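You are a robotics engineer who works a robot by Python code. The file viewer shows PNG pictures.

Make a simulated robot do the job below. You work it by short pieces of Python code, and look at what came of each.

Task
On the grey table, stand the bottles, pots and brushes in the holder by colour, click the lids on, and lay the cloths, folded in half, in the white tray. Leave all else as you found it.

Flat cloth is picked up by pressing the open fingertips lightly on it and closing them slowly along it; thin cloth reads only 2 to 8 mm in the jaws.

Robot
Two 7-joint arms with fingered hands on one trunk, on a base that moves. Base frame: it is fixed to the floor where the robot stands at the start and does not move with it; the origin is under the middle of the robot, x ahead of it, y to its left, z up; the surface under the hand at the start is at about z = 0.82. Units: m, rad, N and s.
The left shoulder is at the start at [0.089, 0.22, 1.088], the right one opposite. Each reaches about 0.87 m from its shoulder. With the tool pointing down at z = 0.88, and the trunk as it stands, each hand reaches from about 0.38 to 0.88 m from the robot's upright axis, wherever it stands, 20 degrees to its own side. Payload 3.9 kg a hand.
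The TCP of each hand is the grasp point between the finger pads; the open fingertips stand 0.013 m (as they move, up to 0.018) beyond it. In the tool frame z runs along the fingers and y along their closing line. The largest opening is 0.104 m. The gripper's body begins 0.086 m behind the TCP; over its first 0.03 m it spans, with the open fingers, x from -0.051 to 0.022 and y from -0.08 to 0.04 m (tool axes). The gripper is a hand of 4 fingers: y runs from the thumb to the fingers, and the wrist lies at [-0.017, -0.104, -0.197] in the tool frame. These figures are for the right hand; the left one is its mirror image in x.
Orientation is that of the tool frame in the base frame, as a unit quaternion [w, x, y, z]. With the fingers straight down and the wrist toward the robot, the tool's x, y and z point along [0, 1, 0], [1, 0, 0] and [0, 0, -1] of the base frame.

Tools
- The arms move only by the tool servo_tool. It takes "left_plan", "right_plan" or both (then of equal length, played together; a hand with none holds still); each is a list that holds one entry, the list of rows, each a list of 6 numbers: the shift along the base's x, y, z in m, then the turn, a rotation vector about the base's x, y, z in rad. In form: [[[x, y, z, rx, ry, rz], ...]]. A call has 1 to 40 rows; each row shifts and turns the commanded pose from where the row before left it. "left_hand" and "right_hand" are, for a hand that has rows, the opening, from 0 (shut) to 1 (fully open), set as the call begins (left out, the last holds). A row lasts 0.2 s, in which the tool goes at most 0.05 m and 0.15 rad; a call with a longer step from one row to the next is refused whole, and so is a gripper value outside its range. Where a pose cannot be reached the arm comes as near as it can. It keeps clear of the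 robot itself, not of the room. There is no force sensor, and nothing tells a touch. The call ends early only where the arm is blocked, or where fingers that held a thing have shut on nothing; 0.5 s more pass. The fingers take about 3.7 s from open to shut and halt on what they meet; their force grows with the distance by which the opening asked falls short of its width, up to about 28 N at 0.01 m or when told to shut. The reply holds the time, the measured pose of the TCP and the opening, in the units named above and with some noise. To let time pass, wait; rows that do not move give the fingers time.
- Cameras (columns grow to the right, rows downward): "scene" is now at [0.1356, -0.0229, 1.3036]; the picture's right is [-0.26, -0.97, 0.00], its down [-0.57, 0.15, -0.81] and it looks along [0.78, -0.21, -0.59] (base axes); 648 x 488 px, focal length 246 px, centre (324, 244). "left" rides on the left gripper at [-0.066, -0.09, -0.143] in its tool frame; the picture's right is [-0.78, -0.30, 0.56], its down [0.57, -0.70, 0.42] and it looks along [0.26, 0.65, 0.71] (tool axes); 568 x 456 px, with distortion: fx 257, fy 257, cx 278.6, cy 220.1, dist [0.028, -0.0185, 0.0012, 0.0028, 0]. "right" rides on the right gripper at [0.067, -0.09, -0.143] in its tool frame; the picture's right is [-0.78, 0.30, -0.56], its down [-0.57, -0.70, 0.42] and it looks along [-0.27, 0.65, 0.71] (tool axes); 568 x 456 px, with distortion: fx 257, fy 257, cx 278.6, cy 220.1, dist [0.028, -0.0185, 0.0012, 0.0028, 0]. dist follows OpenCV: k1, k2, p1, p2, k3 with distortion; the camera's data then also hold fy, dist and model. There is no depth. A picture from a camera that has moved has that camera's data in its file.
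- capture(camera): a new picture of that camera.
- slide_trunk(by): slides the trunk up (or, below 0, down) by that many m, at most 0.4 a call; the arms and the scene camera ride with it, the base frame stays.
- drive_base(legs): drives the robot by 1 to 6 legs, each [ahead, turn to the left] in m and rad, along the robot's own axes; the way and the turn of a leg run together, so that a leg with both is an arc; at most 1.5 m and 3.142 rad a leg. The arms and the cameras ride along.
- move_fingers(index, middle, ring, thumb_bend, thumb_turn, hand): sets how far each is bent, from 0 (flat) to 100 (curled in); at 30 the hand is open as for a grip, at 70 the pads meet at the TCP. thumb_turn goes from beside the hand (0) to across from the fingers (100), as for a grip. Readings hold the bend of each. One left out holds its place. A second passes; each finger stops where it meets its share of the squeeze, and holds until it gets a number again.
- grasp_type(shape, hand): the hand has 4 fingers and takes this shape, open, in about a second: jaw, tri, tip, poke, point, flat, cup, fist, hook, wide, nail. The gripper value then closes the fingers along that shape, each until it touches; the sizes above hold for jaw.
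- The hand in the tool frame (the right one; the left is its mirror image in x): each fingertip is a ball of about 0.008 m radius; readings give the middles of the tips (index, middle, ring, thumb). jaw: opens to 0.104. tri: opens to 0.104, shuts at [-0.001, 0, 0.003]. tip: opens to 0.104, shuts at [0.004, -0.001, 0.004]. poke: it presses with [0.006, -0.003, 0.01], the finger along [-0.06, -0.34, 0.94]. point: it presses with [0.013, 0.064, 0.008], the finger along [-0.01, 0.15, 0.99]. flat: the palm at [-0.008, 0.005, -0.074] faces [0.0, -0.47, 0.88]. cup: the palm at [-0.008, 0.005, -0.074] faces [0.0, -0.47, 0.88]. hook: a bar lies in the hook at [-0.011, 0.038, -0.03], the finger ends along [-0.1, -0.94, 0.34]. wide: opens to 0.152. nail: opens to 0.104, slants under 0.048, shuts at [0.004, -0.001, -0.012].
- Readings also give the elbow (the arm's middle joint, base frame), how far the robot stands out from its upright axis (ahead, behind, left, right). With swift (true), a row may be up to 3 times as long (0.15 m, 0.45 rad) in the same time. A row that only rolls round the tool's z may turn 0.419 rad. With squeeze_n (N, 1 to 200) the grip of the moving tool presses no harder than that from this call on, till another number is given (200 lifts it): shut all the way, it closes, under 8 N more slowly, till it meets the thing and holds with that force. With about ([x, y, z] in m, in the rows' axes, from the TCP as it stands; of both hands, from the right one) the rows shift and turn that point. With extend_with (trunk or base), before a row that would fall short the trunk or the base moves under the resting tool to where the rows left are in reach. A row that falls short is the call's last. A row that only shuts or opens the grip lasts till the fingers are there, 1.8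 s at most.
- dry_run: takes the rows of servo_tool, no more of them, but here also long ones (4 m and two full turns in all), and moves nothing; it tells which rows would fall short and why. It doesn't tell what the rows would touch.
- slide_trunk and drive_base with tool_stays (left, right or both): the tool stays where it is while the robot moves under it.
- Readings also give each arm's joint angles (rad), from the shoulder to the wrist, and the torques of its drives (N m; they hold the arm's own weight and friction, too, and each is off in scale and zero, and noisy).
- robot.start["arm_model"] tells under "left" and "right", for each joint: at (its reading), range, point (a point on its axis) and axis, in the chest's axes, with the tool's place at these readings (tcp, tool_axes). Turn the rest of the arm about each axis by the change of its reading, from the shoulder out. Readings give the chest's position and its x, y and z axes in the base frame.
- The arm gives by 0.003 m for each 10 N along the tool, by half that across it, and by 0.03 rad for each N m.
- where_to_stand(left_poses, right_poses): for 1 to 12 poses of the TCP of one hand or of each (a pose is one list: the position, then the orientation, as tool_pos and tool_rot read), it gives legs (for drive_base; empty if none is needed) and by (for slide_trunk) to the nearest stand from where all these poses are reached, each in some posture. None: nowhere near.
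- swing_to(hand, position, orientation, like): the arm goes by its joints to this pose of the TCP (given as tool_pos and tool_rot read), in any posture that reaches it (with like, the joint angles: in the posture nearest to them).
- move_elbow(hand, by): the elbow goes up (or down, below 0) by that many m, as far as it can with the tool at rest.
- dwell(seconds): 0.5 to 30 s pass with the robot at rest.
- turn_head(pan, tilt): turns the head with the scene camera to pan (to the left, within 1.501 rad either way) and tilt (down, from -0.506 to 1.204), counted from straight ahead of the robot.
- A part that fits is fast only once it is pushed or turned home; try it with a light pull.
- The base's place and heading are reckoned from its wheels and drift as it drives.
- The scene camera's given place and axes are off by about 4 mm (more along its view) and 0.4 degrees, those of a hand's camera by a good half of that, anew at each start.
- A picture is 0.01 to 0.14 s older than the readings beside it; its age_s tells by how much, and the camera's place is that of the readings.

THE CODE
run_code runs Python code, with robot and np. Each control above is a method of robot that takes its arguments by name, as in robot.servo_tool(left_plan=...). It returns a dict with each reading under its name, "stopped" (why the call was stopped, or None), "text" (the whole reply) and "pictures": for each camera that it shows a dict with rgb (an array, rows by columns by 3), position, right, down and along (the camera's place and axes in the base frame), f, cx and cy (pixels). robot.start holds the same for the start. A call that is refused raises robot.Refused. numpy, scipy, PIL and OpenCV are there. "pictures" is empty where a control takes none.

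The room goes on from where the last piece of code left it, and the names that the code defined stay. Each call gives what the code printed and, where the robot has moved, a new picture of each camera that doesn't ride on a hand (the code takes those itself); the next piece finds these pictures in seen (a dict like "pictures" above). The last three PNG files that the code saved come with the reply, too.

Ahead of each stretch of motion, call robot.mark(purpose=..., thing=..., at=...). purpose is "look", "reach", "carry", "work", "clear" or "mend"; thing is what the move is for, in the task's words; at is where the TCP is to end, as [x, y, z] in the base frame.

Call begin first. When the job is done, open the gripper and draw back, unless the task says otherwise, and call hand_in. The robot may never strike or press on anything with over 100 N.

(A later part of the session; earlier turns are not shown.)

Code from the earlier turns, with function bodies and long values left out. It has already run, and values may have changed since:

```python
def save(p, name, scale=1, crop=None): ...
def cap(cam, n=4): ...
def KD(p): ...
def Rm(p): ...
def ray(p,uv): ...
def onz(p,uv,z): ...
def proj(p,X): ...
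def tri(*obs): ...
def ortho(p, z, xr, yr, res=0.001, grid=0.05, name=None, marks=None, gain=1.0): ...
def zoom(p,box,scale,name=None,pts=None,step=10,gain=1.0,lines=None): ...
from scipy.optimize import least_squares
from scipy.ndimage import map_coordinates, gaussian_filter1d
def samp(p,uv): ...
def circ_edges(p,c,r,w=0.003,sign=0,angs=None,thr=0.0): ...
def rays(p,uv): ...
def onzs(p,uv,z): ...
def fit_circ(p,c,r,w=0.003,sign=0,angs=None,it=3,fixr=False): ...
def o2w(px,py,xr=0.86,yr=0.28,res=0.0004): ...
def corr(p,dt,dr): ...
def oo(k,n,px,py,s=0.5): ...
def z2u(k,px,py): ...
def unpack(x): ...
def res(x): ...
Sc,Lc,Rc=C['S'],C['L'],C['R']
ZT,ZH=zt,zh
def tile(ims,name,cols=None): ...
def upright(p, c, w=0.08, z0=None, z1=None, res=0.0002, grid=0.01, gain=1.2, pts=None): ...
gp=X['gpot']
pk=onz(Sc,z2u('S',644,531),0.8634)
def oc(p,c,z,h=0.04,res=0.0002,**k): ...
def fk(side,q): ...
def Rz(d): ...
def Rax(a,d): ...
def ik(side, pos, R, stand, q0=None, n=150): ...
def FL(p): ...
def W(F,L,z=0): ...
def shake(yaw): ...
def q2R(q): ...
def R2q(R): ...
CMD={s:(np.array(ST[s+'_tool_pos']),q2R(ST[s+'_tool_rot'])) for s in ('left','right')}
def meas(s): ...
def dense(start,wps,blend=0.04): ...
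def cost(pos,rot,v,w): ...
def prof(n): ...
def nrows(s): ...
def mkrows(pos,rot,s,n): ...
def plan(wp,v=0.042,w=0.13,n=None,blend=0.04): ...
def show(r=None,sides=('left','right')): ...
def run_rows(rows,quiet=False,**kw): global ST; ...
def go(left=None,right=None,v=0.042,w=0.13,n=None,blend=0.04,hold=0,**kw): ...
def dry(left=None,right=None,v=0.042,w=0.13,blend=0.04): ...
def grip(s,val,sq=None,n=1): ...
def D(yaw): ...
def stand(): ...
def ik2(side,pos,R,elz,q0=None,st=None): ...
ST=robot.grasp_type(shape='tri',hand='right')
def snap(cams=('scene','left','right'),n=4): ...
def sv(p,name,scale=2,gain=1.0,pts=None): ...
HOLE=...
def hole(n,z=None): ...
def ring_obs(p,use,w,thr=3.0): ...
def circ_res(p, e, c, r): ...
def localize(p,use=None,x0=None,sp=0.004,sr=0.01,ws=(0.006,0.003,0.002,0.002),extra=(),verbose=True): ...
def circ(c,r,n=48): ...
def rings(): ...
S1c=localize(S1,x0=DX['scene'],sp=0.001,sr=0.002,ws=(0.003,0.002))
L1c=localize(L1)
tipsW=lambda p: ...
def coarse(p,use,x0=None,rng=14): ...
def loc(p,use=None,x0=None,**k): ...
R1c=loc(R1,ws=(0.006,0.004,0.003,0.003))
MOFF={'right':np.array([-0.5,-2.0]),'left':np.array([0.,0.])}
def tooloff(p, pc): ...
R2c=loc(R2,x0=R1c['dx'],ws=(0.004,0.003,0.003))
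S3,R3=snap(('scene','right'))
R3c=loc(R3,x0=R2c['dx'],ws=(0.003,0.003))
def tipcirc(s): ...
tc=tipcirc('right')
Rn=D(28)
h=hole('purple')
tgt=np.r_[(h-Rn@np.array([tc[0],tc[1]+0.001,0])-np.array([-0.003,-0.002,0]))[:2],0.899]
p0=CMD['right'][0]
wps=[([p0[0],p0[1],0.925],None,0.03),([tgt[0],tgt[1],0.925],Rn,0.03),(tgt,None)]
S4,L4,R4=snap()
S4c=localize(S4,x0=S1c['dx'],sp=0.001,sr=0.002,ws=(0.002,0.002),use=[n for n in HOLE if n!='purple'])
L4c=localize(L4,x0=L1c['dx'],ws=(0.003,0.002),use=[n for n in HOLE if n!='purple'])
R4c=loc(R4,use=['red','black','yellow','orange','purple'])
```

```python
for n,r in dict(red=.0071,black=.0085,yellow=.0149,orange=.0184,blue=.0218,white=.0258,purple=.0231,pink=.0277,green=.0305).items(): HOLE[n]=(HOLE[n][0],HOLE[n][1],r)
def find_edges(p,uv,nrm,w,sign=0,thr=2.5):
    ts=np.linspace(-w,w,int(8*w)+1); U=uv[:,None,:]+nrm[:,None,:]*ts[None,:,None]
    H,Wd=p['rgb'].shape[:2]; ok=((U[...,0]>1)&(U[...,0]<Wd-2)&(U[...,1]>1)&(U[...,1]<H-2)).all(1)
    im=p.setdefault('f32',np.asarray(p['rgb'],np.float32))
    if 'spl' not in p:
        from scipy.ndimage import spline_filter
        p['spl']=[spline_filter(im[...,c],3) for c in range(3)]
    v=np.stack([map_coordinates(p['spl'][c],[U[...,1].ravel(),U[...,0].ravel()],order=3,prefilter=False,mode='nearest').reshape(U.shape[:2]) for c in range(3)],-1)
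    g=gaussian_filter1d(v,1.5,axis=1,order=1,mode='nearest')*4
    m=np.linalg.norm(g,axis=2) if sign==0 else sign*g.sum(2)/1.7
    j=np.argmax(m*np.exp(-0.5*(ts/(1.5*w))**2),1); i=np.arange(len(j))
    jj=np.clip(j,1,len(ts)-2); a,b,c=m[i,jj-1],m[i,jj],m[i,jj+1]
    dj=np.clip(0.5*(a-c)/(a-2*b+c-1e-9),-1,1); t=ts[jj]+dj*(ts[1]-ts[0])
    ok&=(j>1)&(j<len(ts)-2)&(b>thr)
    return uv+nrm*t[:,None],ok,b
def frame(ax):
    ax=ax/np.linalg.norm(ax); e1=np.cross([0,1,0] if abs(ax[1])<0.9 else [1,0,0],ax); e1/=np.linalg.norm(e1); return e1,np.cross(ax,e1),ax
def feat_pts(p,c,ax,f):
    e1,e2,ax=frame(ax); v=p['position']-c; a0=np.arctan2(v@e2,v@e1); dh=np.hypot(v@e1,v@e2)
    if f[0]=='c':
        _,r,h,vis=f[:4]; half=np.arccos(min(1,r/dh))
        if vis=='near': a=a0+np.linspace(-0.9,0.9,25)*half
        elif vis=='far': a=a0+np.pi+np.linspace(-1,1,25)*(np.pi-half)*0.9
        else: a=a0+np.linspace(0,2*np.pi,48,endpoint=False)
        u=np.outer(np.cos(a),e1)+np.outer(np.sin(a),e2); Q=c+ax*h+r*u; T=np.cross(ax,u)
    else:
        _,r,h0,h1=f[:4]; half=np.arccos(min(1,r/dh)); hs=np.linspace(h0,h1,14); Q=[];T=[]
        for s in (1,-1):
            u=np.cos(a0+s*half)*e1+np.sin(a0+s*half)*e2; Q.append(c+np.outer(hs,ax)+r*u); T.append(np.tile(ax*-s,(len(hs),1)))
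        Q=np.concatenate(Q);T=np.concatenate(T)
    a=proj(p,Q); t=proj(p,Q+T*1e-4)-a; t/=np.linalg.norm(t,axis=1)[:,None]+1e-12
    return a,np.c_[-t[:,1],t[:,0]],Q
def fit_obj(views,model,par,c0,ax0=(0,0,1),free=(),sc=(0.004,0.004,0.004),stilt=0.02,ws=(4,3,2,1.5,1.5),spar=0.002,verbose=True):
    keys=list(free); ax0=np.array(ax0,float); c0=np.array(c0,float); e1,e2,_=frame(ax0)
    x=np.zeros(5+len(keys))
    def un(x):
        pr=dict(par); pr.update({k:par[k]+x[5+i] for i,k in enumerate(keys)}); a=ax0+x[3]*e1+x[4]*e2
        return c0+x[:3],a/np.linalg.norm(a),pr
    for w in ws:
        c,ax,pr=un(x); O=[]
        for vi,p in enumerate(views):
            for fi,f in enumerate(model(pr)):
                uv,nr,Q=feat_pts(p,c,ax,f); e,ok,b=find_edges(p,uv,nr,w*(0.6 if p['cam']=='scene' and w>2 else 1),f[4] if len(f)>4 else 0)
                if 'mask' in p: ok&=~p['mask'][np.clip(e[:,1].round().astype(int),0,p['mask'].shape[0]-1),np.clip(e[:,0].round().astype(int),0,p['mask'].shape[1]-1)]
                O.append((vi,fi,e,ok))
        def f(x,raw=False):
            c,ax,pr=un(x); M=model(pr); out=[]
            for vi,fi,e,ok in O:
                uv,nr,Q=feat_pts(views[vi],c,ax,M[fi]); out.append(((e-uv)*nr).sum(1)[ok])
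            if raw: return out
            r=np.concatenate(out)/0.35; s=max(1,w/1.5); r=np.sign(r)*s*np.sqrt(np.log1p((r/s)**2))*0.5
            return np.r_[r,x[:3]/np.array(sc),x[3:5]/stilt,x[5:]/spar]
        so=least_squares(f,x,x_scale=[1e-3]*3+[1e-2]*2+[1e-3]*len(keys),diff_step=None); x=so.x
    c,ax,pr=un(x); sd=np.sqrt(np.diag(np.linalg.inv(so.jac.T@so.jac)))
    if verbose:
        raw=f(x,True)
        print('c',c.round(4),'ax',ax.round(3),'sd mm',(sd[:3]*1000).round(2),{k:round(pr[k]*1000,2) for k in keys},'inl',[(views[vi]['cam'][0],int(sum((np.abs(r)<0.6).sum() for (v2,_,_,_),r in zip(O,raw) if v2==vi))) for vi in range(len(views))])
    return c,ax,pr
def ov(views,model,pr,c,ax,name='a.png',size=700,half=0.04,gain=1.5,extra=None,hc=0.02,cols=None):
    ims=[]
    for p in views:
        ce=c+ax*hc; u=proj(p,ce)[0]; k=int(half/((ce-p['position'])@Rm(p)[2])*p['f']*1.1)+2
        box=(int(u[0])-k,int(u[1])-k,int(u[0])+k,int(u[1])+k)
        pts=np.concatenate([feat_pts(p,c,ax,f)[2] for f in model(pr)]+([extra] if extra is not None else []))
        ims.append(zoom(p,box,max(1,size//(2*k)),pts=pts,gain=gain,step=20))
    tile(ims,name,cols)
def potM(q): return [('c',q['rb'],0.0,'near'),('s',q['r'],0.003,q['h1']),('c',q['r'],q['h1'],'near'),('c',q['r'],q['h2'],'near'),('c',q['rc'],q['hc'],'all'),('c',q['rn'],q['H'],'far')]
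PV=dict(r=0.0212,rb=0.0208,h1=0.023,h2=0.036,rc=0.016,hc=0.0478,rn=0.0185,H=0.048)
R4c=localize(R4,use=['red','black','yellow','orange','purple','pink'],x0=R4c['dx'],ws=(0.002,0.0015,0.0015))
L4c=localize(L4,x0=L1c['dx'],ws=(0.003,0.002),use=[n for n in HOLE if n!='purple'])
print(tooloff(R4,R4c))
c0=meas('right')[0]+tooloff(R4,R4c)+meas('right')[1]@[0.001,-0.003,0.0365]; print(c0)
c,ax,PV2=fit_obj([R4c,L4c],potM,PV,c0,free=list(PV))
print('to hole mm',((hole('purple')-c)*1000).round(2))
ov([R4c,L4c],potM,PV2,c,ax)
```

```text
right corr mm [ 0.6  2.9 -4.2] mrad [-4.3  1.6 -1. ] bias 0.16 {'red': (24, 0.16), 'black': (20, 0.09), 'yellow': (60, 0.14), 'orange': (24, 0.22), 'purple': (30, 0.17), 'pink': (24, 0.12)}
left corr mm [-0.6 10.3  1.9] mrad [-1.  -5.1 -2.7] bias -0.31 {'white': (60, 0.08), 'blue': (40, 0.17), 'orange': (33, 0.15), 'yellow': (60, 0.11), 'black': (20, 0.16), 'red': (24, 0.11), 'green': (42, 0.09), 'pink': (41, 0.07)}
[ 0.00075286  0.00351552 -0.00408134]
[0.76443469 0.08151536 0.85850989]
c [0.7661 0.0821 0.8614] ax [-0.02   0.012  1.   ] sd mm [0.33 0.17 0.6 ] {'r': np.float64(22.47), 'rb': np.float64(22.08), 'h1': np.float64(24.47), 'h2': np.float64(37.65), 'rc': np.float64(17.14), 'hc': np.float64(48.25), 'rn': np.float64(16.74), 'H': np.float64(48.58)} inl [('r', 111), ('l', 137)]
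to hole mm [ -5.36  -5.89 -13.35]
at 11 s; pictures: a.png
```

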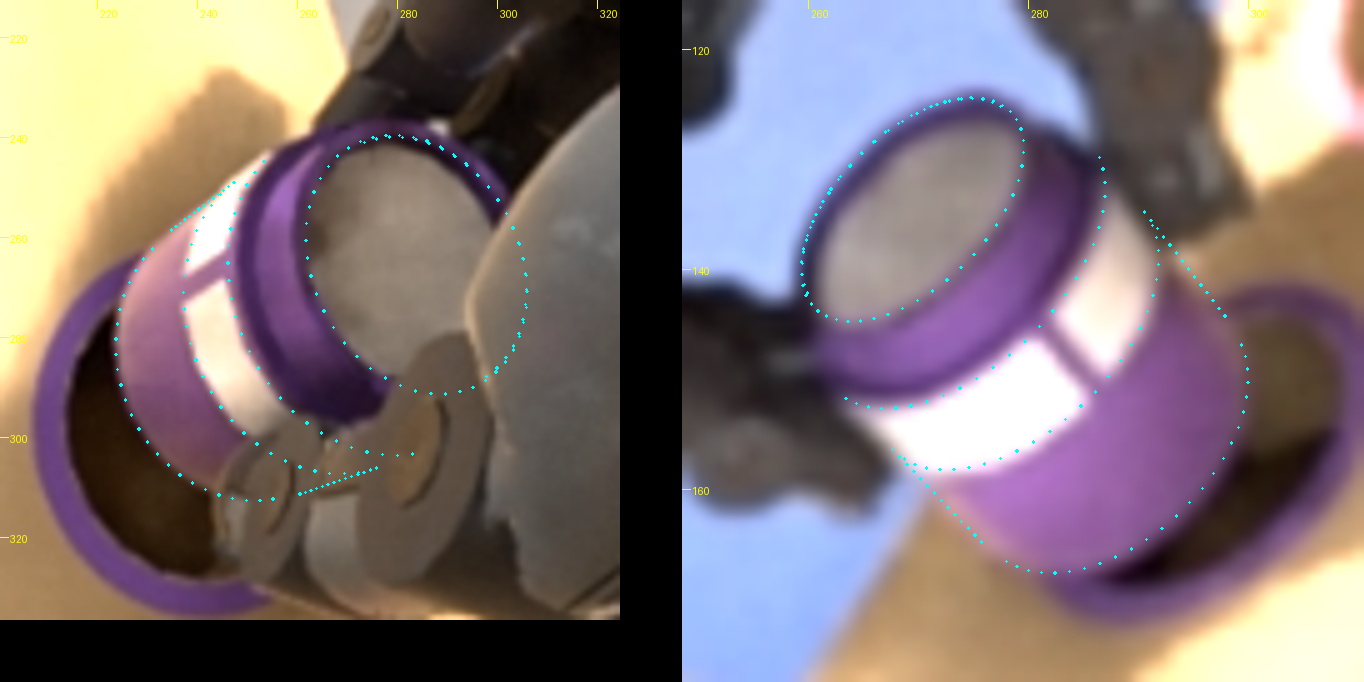

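```python
def potM(q): return [('c',q['rb'],0.0,'near'),('s',q['r'],0.003,q['h1']),('c',q['r']+0.0002,q['h1'],'near',-1),('c',q['r']+0.0002,q['h2'],'near',1),('c',q['rc'],q['hc'],'all',-1)]
PV=dict(r=0.0215,rb=0.0212,h1=0.0245,h2=0.0375,rc=0.0162,hc=0.0478)
Sc['cam']='scene';Lc['cam']='left';Rc['cam']='right'
ca,axa,Pa=fit_obj([R1c,R2c,S1c],potM,PV,[0.4237,-0.3455,ZT],free=list(PV),sc=(0.003,0.003,0.0005),stilt=0.003,ws=(2.5,2,1.5,1.5))
cb,axb,Pb=fit_obj([R4c,L4c],potM,PV,c,free=list(PV),ws=(2.5,2,1.5,1.5))
print('to hole mm',((hole('purple')-cb)*1000).round(2))
cc,axc,_=fit_obj([R4c,L4c],potM,Pa,c,ws=(2.5,2,1.5,1.5))
print('to hole mm',((hole('purple')-cc)*1000).round(2))
ov([R4c,L4c],potM,Pb,cb,axb); ov([R1c,R2c],potM,Pa,ca,axa,'b.png',gain=2)
```

```text
c [ 0.4236 -0.345   0.8141] ax [0.001 0.    1.   ] sd mm [0.28 0.1  0.42] {'r': np.float64(22.23), 'rb': np.float64(21.06), 'h1': np.float64(25.97), 'h2': np.float64(39.36), 'rc': np.float64(15.95), 'hc': np.float64(48.09)} inl [('r', 108), ('r', 102), ('s', 116)]
c [0.7662 0.0823 0.8603] ax [-0.011  0.008  1.   ] sd mm [0.36 0.2  0.59] {'r': np.float64(22.35), 'rb': np.float64(21.69), 'h1': np.float64(25.28), 'h2': np.float64(38.43), 'rc': np.float64(15.9), 'hc': np.float64(46.76)} inl [('r', 91), ('l', 126)]
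to hole mm [ -5.39  -6.08 -12.25]
c [0.766  0.0824 0.8593] ax [-0.009  0.004  1.   ] sd mm [0.21 0.17 0.24] {} inl [('r', 87), ('l', 127)]
to hole mm [ -5.2   -6.22 -11.24]
at 11 s; pictures: a.png, b.png
```

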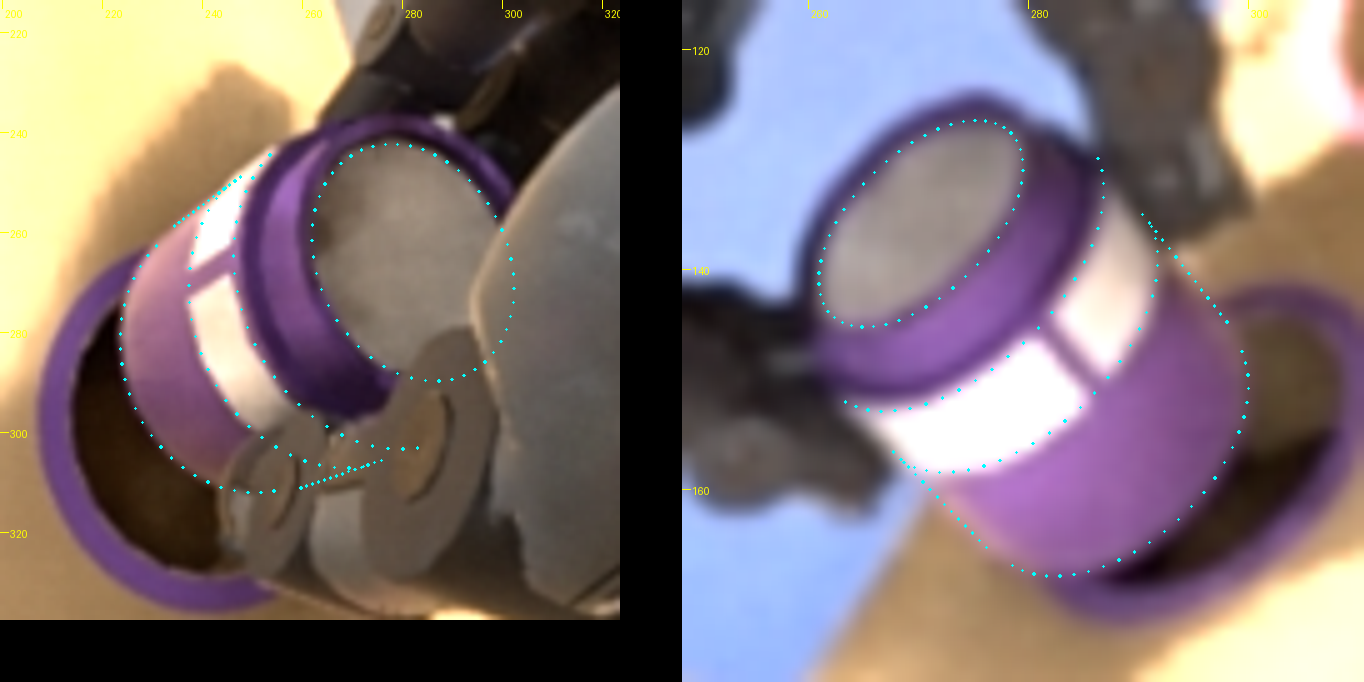

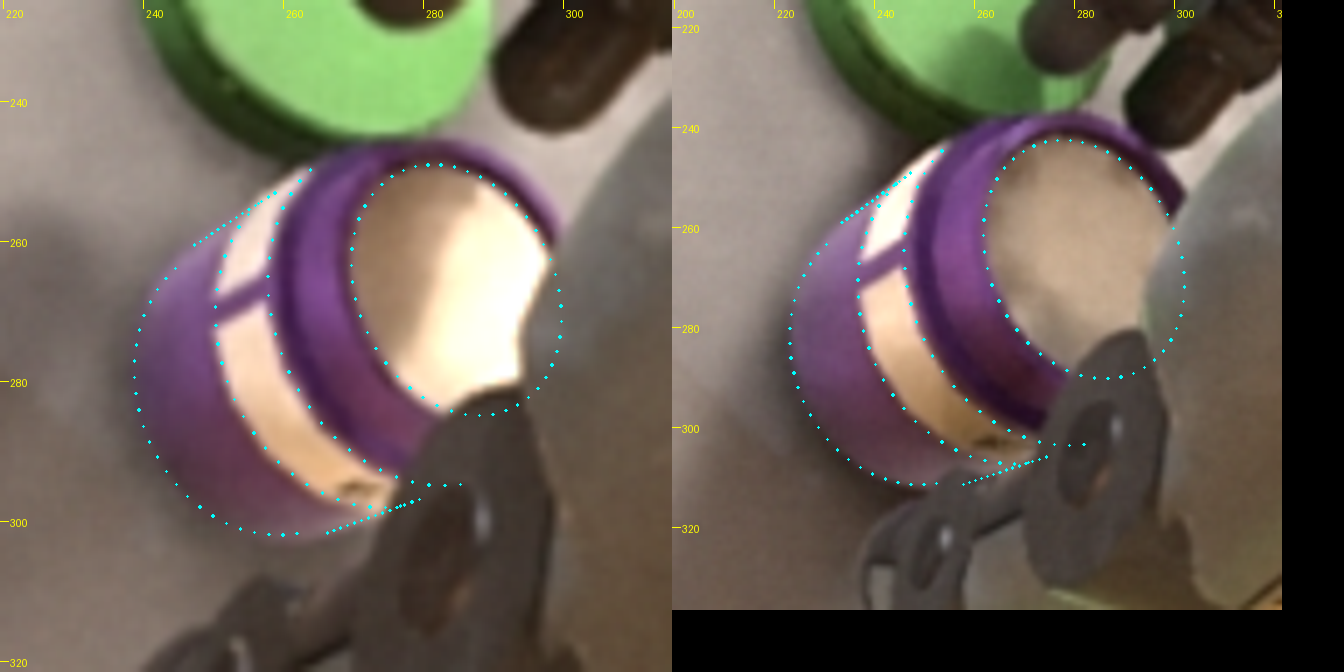

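```python
PV=Pa
def rel(s,d,R=None): return (CMD[s][0]+np.array(d),R)
go(right=[rel('right',[-0.0053,-0.0061,-0.008])],v=0.008)
S5,L5,R5=snap()
R5c=localize(R5,use=['red','black','yellow','orange','purple','pink'],x0=R4c['dx'],ws=(0.002,0.0015,0.0015))
L5c=localize(L5,x0=L4c['dx'],ws=(0.002,0.002),use=[n for n in HOLE if n!='purple'])
cc,axc,_=fit_obj([R5c,L5c],potM,PV,cc+[-0.0053,-0.0061,-0.008],ws=(2.5,2,1.5,1.5))
print('to hole mm',((hole('purple')-cc)*1000).round(2), tooloff(R5,R5c))
ov([R5c,L5c],potM,PV,cc,axc,extra=circ(hole('purple'),0.0231))
```

```text
right [0.7613 0.073  0.8911] err mm [-0.1  0.6  0.1] rot [-0.    -0.004 -0.   ] gap 0.0346 q [ 1.52  0.26 -1.22  0.8   1.24 -0.96  0.41] elbow [ 0.38 -0.18  1.08]
t 12.2 stopped None chest z 1.0762
right corr mm [ 1.1  3.  -3.8] mrad [-5.7  4.  -2. ] bias 0.11 {'red': (24, 0.08), 'black': (20, 0.13), 'yellow': (60, 0.13), 'orange': (26, 0.13), 'purple': (32, 0.18), 'pink': (27, 0.12)}
left corr mm [-0.4 10.1  1.9] mrad [-1.2 -4.7 -2.9] bias -0.31 {'white': (60, 0.08), 'blue': (40, 0.17), 'orange': (33, 0.18), 'yellow': (60, 0.08), 'black': (22, 0.1), 'red': (24, 0.11), 'green': (40, 0.11), 'pink': (40, 0.08)}
c [0.7607 0.0767 0.852 ] ax [-0.01   0.007  1.   ] sd mm [0.2  0.17 0.24] {} inl [('r', 91), ('l', 129)]
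to hole mm [ 0.12 -0.47 -3.95] [ 0.00095762  0.0033069  -0.00395205]
at 12 s; pictures: scene, a.png
```

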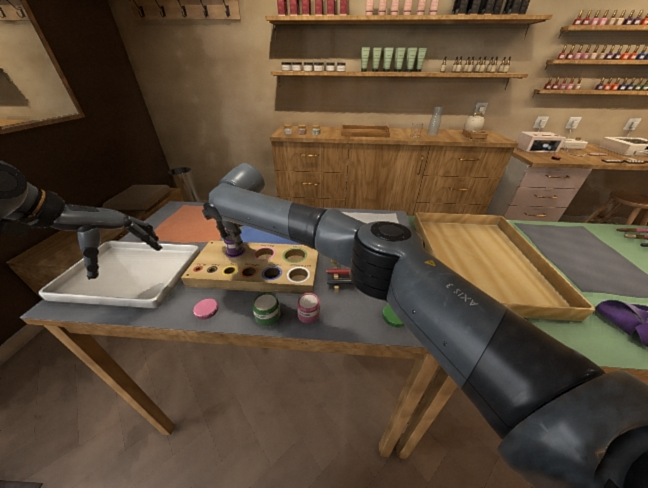

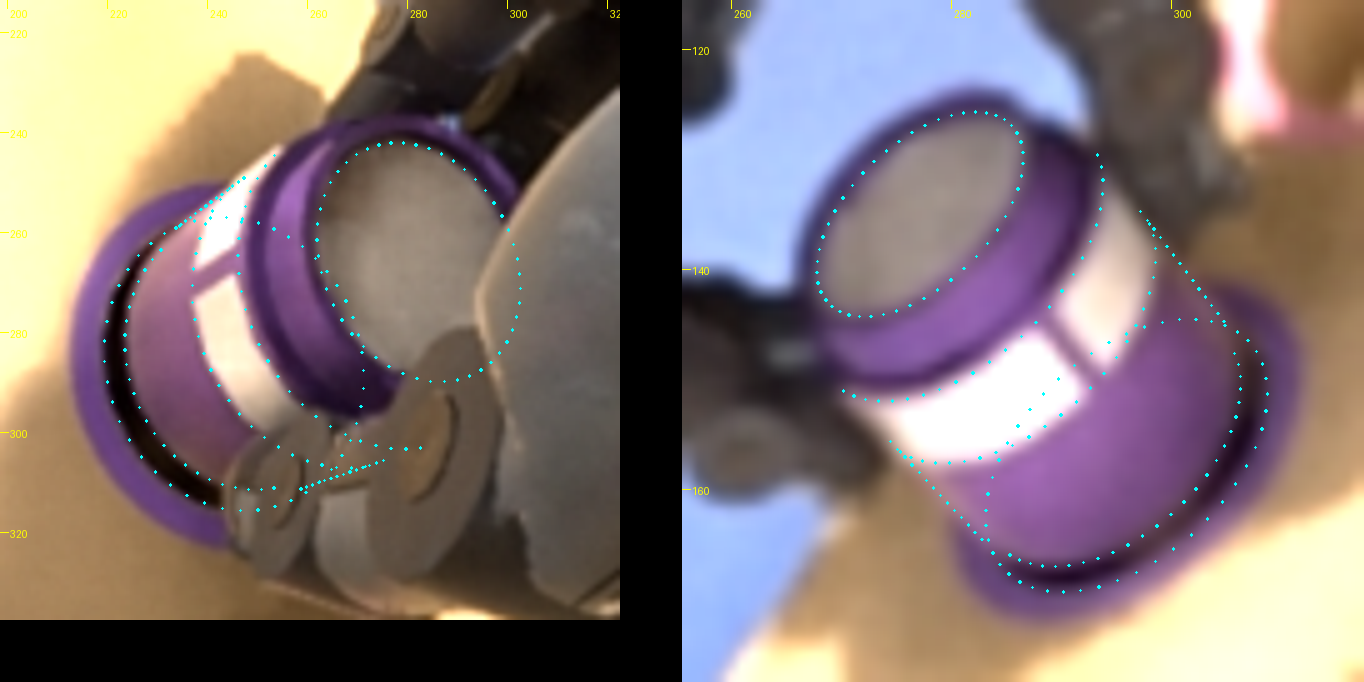

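```python
go(right=[rel('right',[0.0001,-0.0004,-0.0255])],v=0.007)
S6,L6,R6=snap()
R6c=localize(R6,use=['red','black','yellow','orange','purple','pink'],x0=R5c['dx'],ws=(0.002,0.0015,0.0015))
L6c=localize(L6,x0=L4c['dx'],ws=(0.002,0.002),use=[n for n in HOLE if n!='purple'])
def potTop(q): return potM(q)[3:]
cc,axc,_=fit_obj([R6c,L6c],potTop,PV,cc+[0,0,-0.0255],ws=(2.5,2,1.5,1.5))
print('to hole mm',((hole('purple')-cc)*1000).round(2), tooloff(R6,R6c), ST['right_fingertips'])
ov([R6c,L6c],potTop,PV,cc,axc,hc=0.035)
```

```text
right [0.7606 0.0728 0.8679] err mm [-0.9  0.8  2.4] rot [ 0.001 -0.005  0.003] gap 0.0346 q [ 1.48  0.24 -1.23  0.78  1.22 -0.92  0.41] elbow [ 0.38 -0.18  1.07]
t 13.7 stopped None chest z 1.0762
right corr mm [ 1.4  2.8 -3.9] mrad [-4.9  6.  -2.6] bias 0.19 {'red': (24, 0.07), 'black': (23, 0.1), 'yellow': (60, 0.11), 'orange': (23, 0.17), 'purple': (20, 0.79), 'pink': (26, 0.17)}
left corr mm [-0.1 10.2  1.9] mrad [-1.5 -4.2 -3.1] bias -0.31 {'white': (60, 0.05), 'blue': (32, 0.18), 'orange': (29, 0.23), 'yellow': (60, 0.08), 'black': (21, 0.13), 'red': (24, 0.14), 'green': (39, 0.16), 'pink': (32, 0.07)}
c [0.7594 0.0776 0.8281] ax [ 0.016 -0.025  1.   ] sd mm [0.62 0.61 0.33] {} inl [('r', 41), ('l', 63)]
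to hole mm [ 1.41 -1.38 19.97] [ 0.00097036  0.00315916 -0.00434092] [[0.0093, 0.0227, 0.0043], [-0.0113, 0.0218, 0.0036], [-0.0297, -0.0044, -0.0659], [-0.0001, -0.0314, 0.0023]]
at 14 s; pictures: scene, a.png
```

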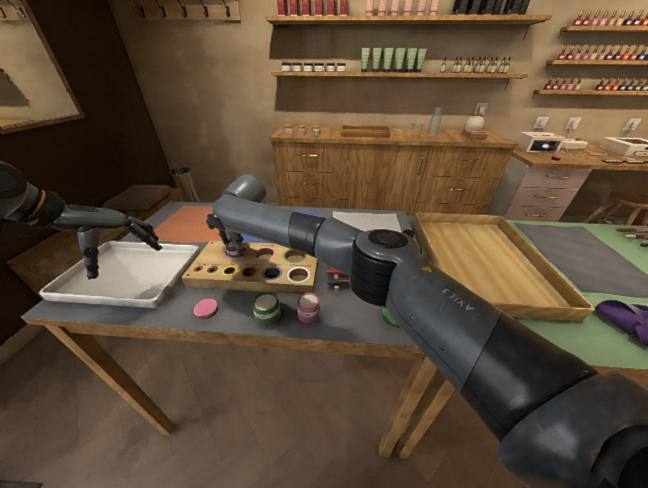

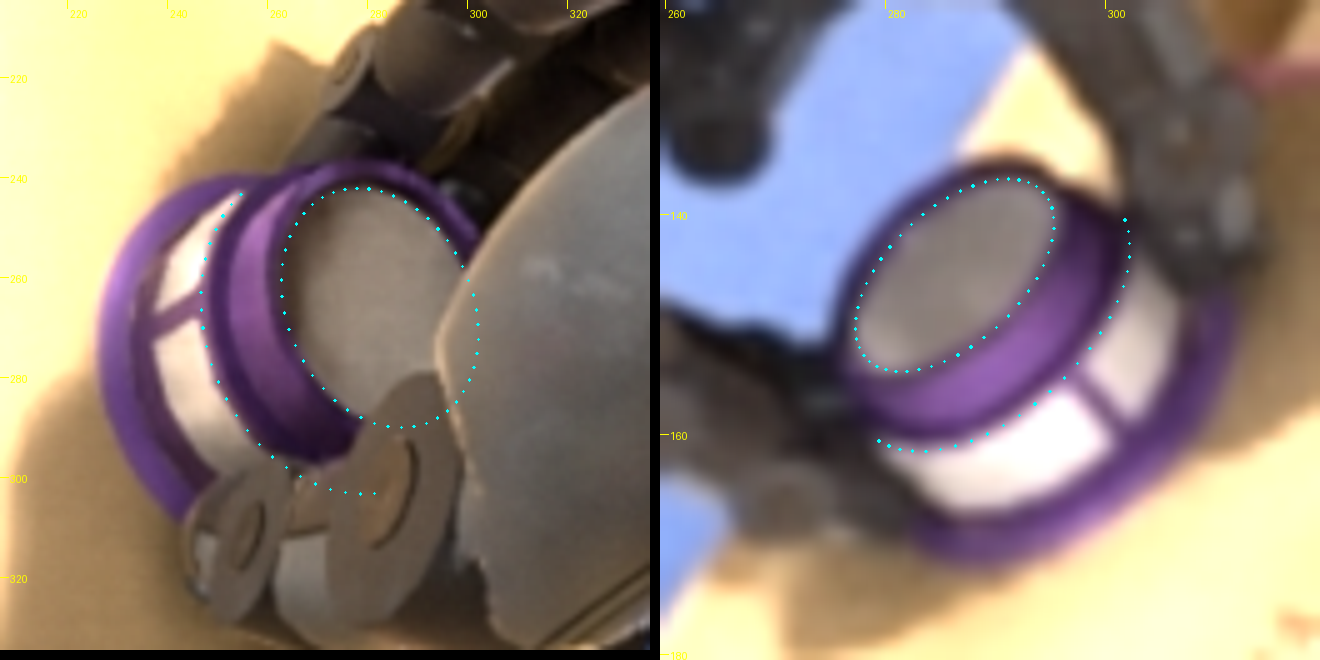

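```python
robot.mark(purpose='clear',thing='purple pot',at=(CMD['right'][0]+[0,0,0.05]).tolist())
run_rows({'right':np.array([[0,0,0.002,0,0,0],[0]*6,[0]*6])},right_hand=0.55)
p0=CMD['right'][0]
off=np.array([-0.001,0.001,-0.0035])
tgt=np.r_[pk[:2],0.895]-off
wps=[([p0[0],p0[1],0.925],None,0.03),([tgt[0],tgt[1],0.925],D(35),0.025),(tgt,None)]
dry(right=wps)
robot.mark(purpose='reach',thing='pink pot',at=[tgt[0],tgt[1],0.856])
go(right=wps,right_hand=0.74)
S7,L7,R7=snap()
L7c=localize(L7,x0=L4c['dx'],ws=(0.002,0.002),use=[n for n in HOLE if n!='purple'])
S7c=localize(S7,x0=S4c['dx'],sp=0.001,sr=0.002,ws=(0.002,0.002),use=[n for n in HOLE if n!='purple'])
R7c=loc(R7,use=[n for n in HOLE if n!='purple'])
cc,axc,_=fit_obj([R7c,L7c,S7c],potTop,PV,hole('purple',0.824),ws=(3,2,1.5,1.5),stilt=0.01)
print('to hole mm',((hole('purple')-cc)*1000).round(2), tooloff(R7,R7c))
ov([R7c,L7c],potTop,PV,cc,axc,hc=0.035); sv(R7c,'b.png',pts=rings(),gain=1.2)
```

```text
right [0.7608 0.0727 0.8681] err mm [-0.7  0.7  0.6] rot [-0.    -0.004  0.003] gap 0.0557 q [ 1.48  0.24 -1.23  0.79  1.22 -0.92  0.42] elbow [ 0.38 -0.18  1.07]
t 14.8 stopped None chest z 1.0761
11 rows: every row is in reach
right fingertips at the last pose, as now bent (base frame): [[0.534, -0.062, 0.895], [0.544, -0.08, 0.895], [0.521, -0.12, 0.959], [0.477, -0.115, 0.896]]
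right [ 0.5095 -0.0912  0.8987] err mm [-0.6  0.9  0.2] rot [-0.004 -0.003  0.001] gap 0.0768 q [ 1.1   1.33 -1.09  2.36  1.1  -1.01  0.79] elbow [ 0.25 -0.46  1.09]
t 17.4 stopped None chest z 1.0759
left corr mm [-0.7  9.7  2.9] mrad [ 0.8 -4.8 -1. ] bias -0.3 {'white': (60, 0.07), 'blue': (49, 0.12), 'orange': (60, 0.08), 'yellow': (60, 0.12), 'black': (24, 0.12), 'red': (24, 0.11), 'green': (44, 0.1), 'pink': (60, 0.08)}
scene corr mm [ 2.8 -1.5 -4.3] mrad [-8.1  2.9 -2.2] bias -0.31 {'white': (19, 0.12), 'blue': (42, 0.09), 'orange': (60, 0.09), 'yellow': (60, 0.06), 'black': (19, 0.31), 'red': (24, 0.18), 'green': (27, 0.07), 'pink': (60, 0.08)}
right corr mm [-0.5 -1.  -2.9] mrad [-3.3  6.3 -2. ] bias -0.25 {'white': (9, 0.14), 'blue': (20, 0.08), 'orange': (60, 0.09), 'yellow': (60, 0.07), 'black': (21, 0.27), 'red': (24, 0.19), 'pink': (26, 0.11)}
c [0.76   0.0754 0.8223] ax [0.002 0.    1.   ] sd mm [0.47 0.42 0.19] {} inl [('r', 65), ('l', 71), ('s', 62)]
to hole mm [ 0.77  0.78 25.79] [-0.00113477 -0.00036752 -0.00343508]
at 17 s; pictures: scene, a.png, b.png
```

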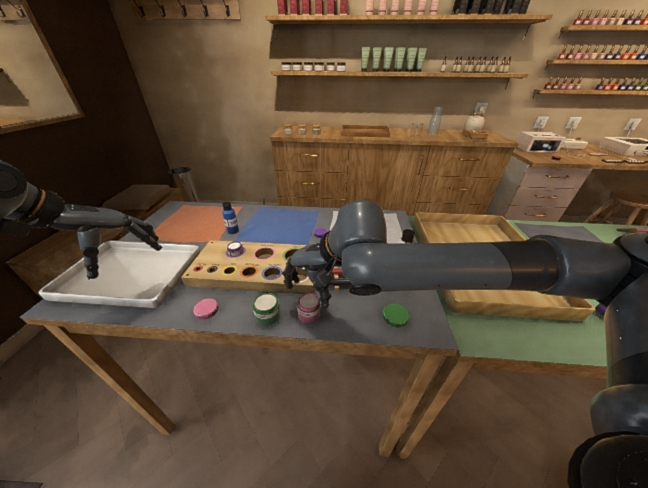

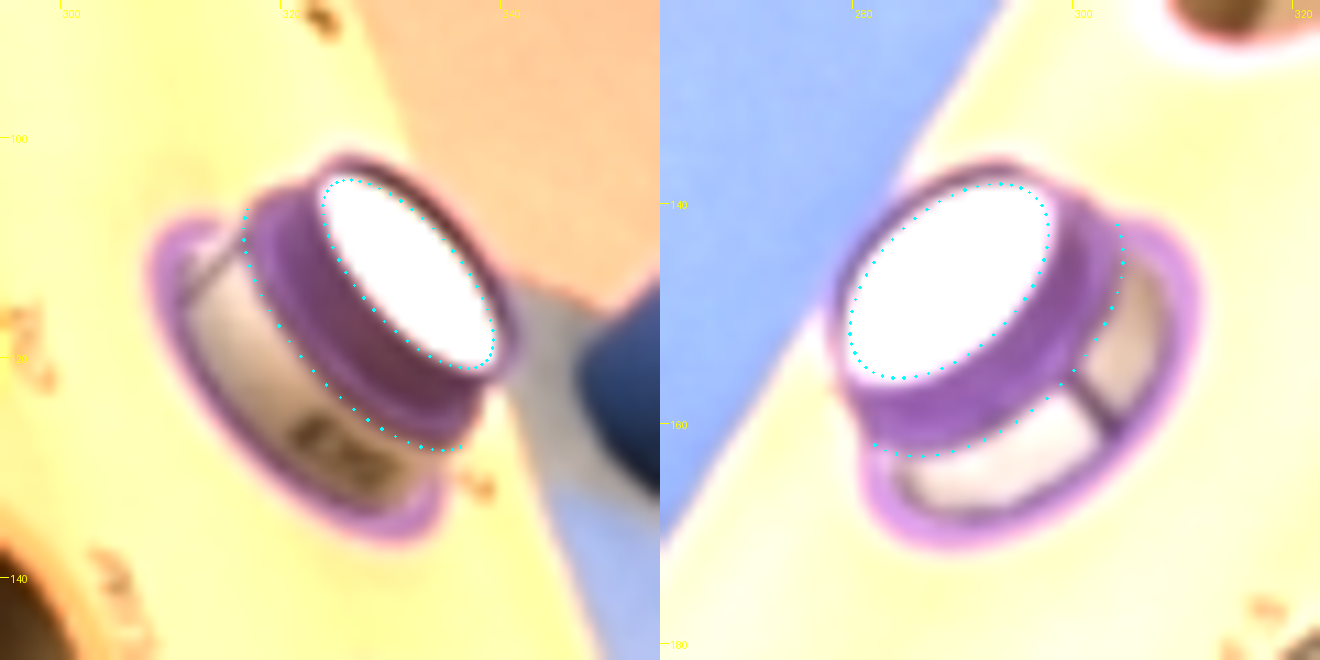

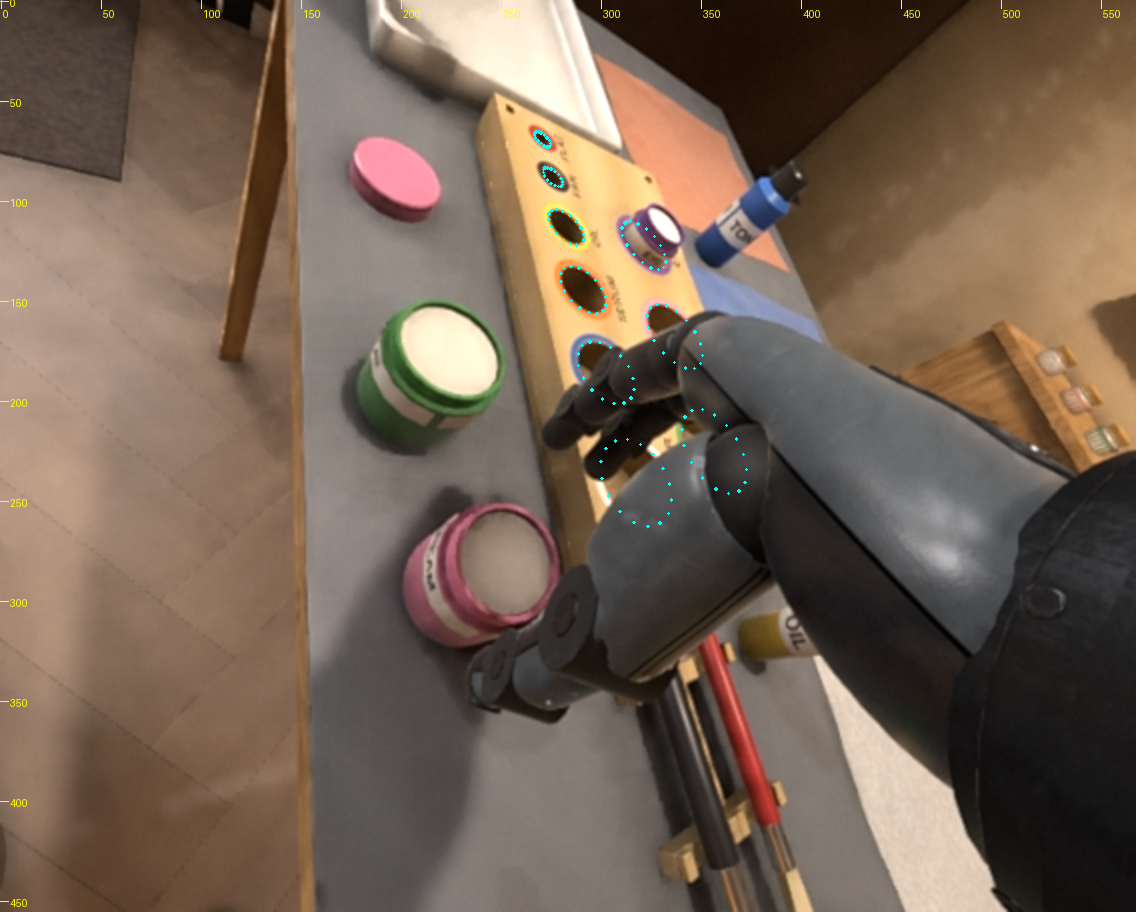

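```python
MD={'right':0.003,'left':0.0}
def tooloff(p,pc):
    t=p['tool'][0]; uv=proj(p,t)[0]+MOFF[p['cam']]; d=np.linalg.norm(t-p['position'])+MD[p['cam']]
    return pc['position']+ray(pc,uv)*d-t
PK=dict(r=0.0266,rb=0.0258,h1=0.025,h2=0.038,rc=0.0205,hc=0.0478)
ck,axk,PK=fit_obj([R7c,L7c,S7c],potM,PK,[pk[0],pk[1],ZT],free=list(PK),sc=(0.003,0.003,0.0005),stilt=0.003,ws=(3,2,1.5,1.5))
PG=dict(r=0.0295,rb=0.029,h1=0.025,h2=0.038,rc=0.0235,hc=0.0478)
cg,axg,PG=fit_obj([R7c,L7c,S7c],potM,PG,[gp[0],gp[1],ZT],free=list(PG),sc=(0.003,0.003,0.0005),stilt=0.003,ws=(3,2,1.5,1.5))
ov([R7c,L7c],potM,PK,ck,axk,gain=1.2); ov([R7c,L7c],potM,PG,cg,axg,'b.png',gain=1.2)
print(tooloff(R7,R7c))
```

```text
c [ 0.5105 -0.091   0.8144] ax [ 0.001 -0.001  1.   ] sd mm [0.14 0.1  0.38] {'r': np.float64(26.41), 'rb': np.float64(25.47), 'h1': np.float64(26.1), 'h2': np.float64(39.5), 'rc': np.float64(20.01), 'hc': np.float64(47.34)} inl [('r', 120), ('l', 73), ('s', 118)]
c [0.5326 0.004  0.8139] ax [ 0.003 -0.002  1.   ] sd mm [0.13 0.13 0.39] {'r': np.float64(28.87), 'rb': np.float64(28.01), 'h1': np.float64(25.86), 'h2': np.float64(38.52), 'rc': np.float64(23.18), 'hc': np.float64(47.95)} inl [('r', 117), ('l', 122), ('s', 124)]
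[ 0.00069663 -0.00040595 -0.0058109 ]
at 17 s; pictures: a.png, b.png
```

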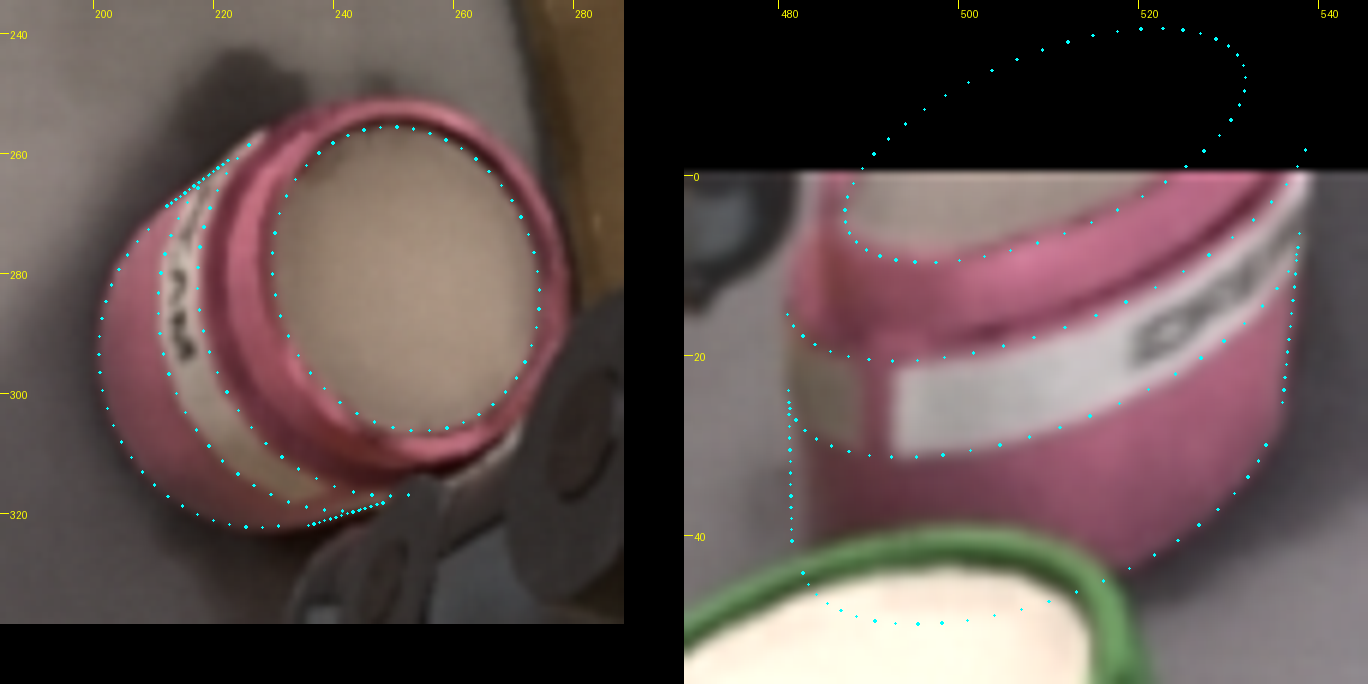

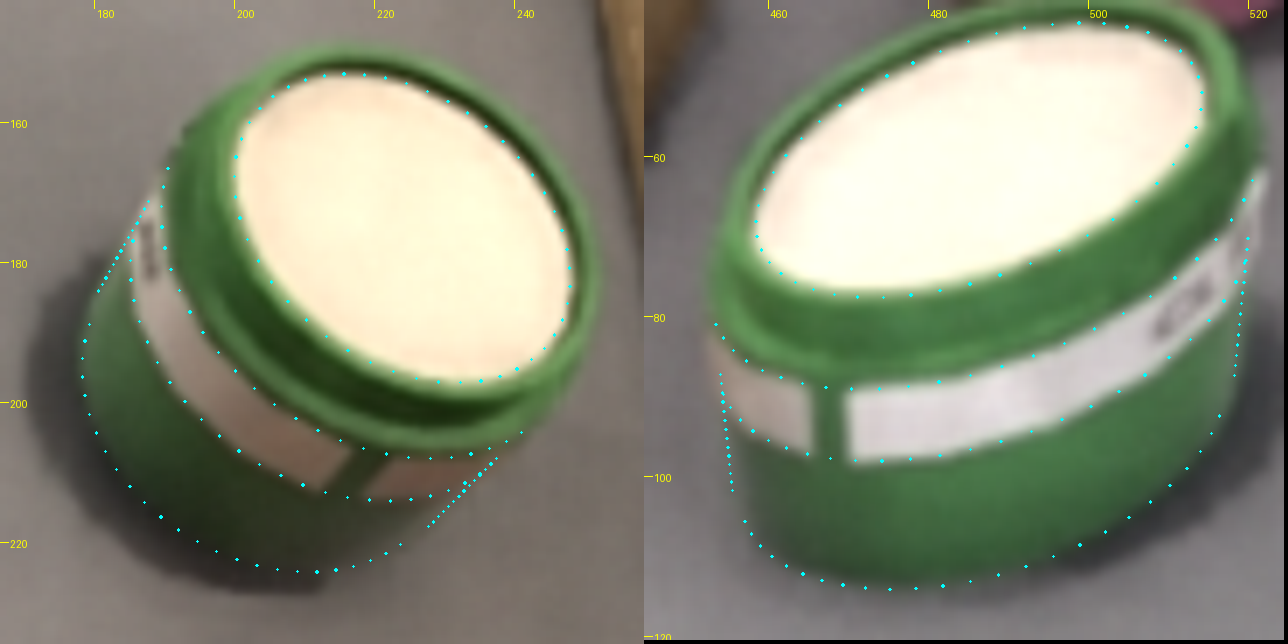

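```python
def toldat(s,p,pc,target):
    # commanded position that puts the true TCP at target
    return np.array(target)-tooloff(p,pc)-(meas(s)[0]-CMD[s][0])*0.5
tgt=toldat('right',R7,R7c,[ck[0],ck[1],0.8513])
go(right=[([tgt[0],tgt[1],0.885],None,0.008),(tgt,None)],v=0.018)
grip('right',0.0,sq=9)
tc=tipcirc('right'); print(tc,ST['right_fingertips'])
assert 0.04<ST['right_finger_gap']<0.056
Rn=D(22); h=hole('pink'); off=np.array([0.0022,0.003,-0.006])
tgt=np.r_[(h-Rn@np.array([tc[0],tc[1],0])-off)[:2],ZH+0.0375+0.008-off[2]]
p0=CMD['right'][0]
wps=[([p0[0],p0[1],0.92],None,0.025),([tgt[0],tgt[1],0.92],Rn,0.025),(tgt,None)]
robot.mark(purpose='carry',thing='pink pot',at=[tgt[0],tgt[1],0.868])
go(right=wps,v=0.036)
def look_hold(s,n,model,par,drop,use,xprev=None,views='rls',**k):
    global Sq,Lq,Rq
    S_,L_,R_=snap()
    use2=[m for m in use if m!=n]
    Sq=localize(S_,x0=S1c['dx'],sp=0.001,sr=0.002,ws=(0.002,0.002),use=use2)
    Lq=localize(L_,x0=Lq['dx'],ws=(0.002,0.002),use=use2)
    Rq=loc(R_,use=use,x0=xprev,ws=(0.003,0.002,0.0015,0.0015))
    tc=tipcirc(s); o=tooloff(R_,Rq)
    c0=meas(s)[0]+o+meas(s)[1]@[tc[0],tc[1],drop]; print('off',o.round(4),'guess',c0.round(4))
    V=[{'r':Rq,'l':Lq,'s':Sq}[v] for v in views]
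    c,ax,_=fit_obj(V,model,par,c0,ws=(3,2,1.5,1.5),sc=(0.002,0.002,0.002),**k)
    print('to hole mm',((hole(n)-c)*1000).round(2))
    ov(V[:2],model,par,c,ax,extra=circ(hole(n),HOLE[n][2]),half=max(0.045,drop*0.8),hc=drop*0.55)
    return c,ax
Lq=L7c
FREE=[n for n in HOLE if n!='purple']
cc,axc=look_hold('right','pink',potM,PK,0.0375,FREE,R5c['dx'],views='rl')
sv(Rq,'b.png',pts=rings(),gain=1.2)
```

```text
right [ 0.5096 -0.0899  0.8577] err mm [-0.5  1.2  0.7] rot [-0.005 -0.002  0.004] gap 0.0768 q [ 1.04  1.3  -1.17  2.33  0.96 -0.96  0.82] elbow [ 0.25 -0.46  1.08]
t 18.5 stopped None chest z 1.0758
right [ 0.5095 -0.0901  0.858 ] err mm [-0.6  1.   1. ] rot [-0.004 -0.003  0.004] gap 0.0426 q [ 1.04  1.3  -1.17  2.34  0.96 -0.96  0.82] elbow [ 0.25 -0.46  1.08]
t 20.6 stopped None chest z 1.0758
[-0.00111236 -0.00110348  0.03159921] [[0.0091, 0.0288, 0.0037], [-0.0104, 0.0291, 0.0047], [-0.0298, -0.0077, -0.0595], [-0.0007, -0.0327, 0.0036]]
right [ 0.7303 -0.0056  0.9003] err mm [-0.3  1.1  0.7] rot [-0.006 -0.001 -0.001] gap 0.0426 q [ 1.41  0.61 -1.23  1.3   1.13 -1.04  0.68] elbow [ 0.37 -0.29  1.08]
t 23.3 stopped None chest z 1.0757
scene corr mm [ 2.5 -1.6 -4.3] mrad [-7.3  2.8 -2.9] bias -0.3 {'white': (60, 0.06), 'blue': (23, 0.13), 'orange': (58, 0.11), 'yellow': (60, 0.06), 'black': (20, 0.24), 'red': (24, 0.16), 'green': (32, 0.1)}
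left corr mm [-0.7  9.8  1.7] mrad [-0.7 -7.  -2.6] bias -0.29 {'white': (60, 0.09), 'blue': (31, 0.12), 'orange': (60, 0.11), 'yellow': (60, 0.1), 'black': (21, 0.16), 'red': (24, 0.06), 'green': (27, 0.09)}
right corr mm [ 2.1  1.5 -2.4] mrad [-2.5 10.7 -1.8] bias 0.07 {'blue': (54, 0.14), 'orange': (60, 0.14), 'yellow': (60, 0.13), 'black': (24, 0.16), 'red': (24, 0.12), 'green': (31, 0.13), 'pink': (33, 0.46)}
off [ 0.0028  0.0018 -0.0057] guess [ 0.732  -0.0046  0.8571]
c [ 0.7332 -0.0041  0.8563] ax [ 0.009 -0.024  1.   ] sd mm [0.21 0.19 0.21] {} inl [('r', 86), ('l', 99)]
to hole mm [-1.01 -1.   -8.28]
at 23 s; pictures: scene, a.png, b.png
```

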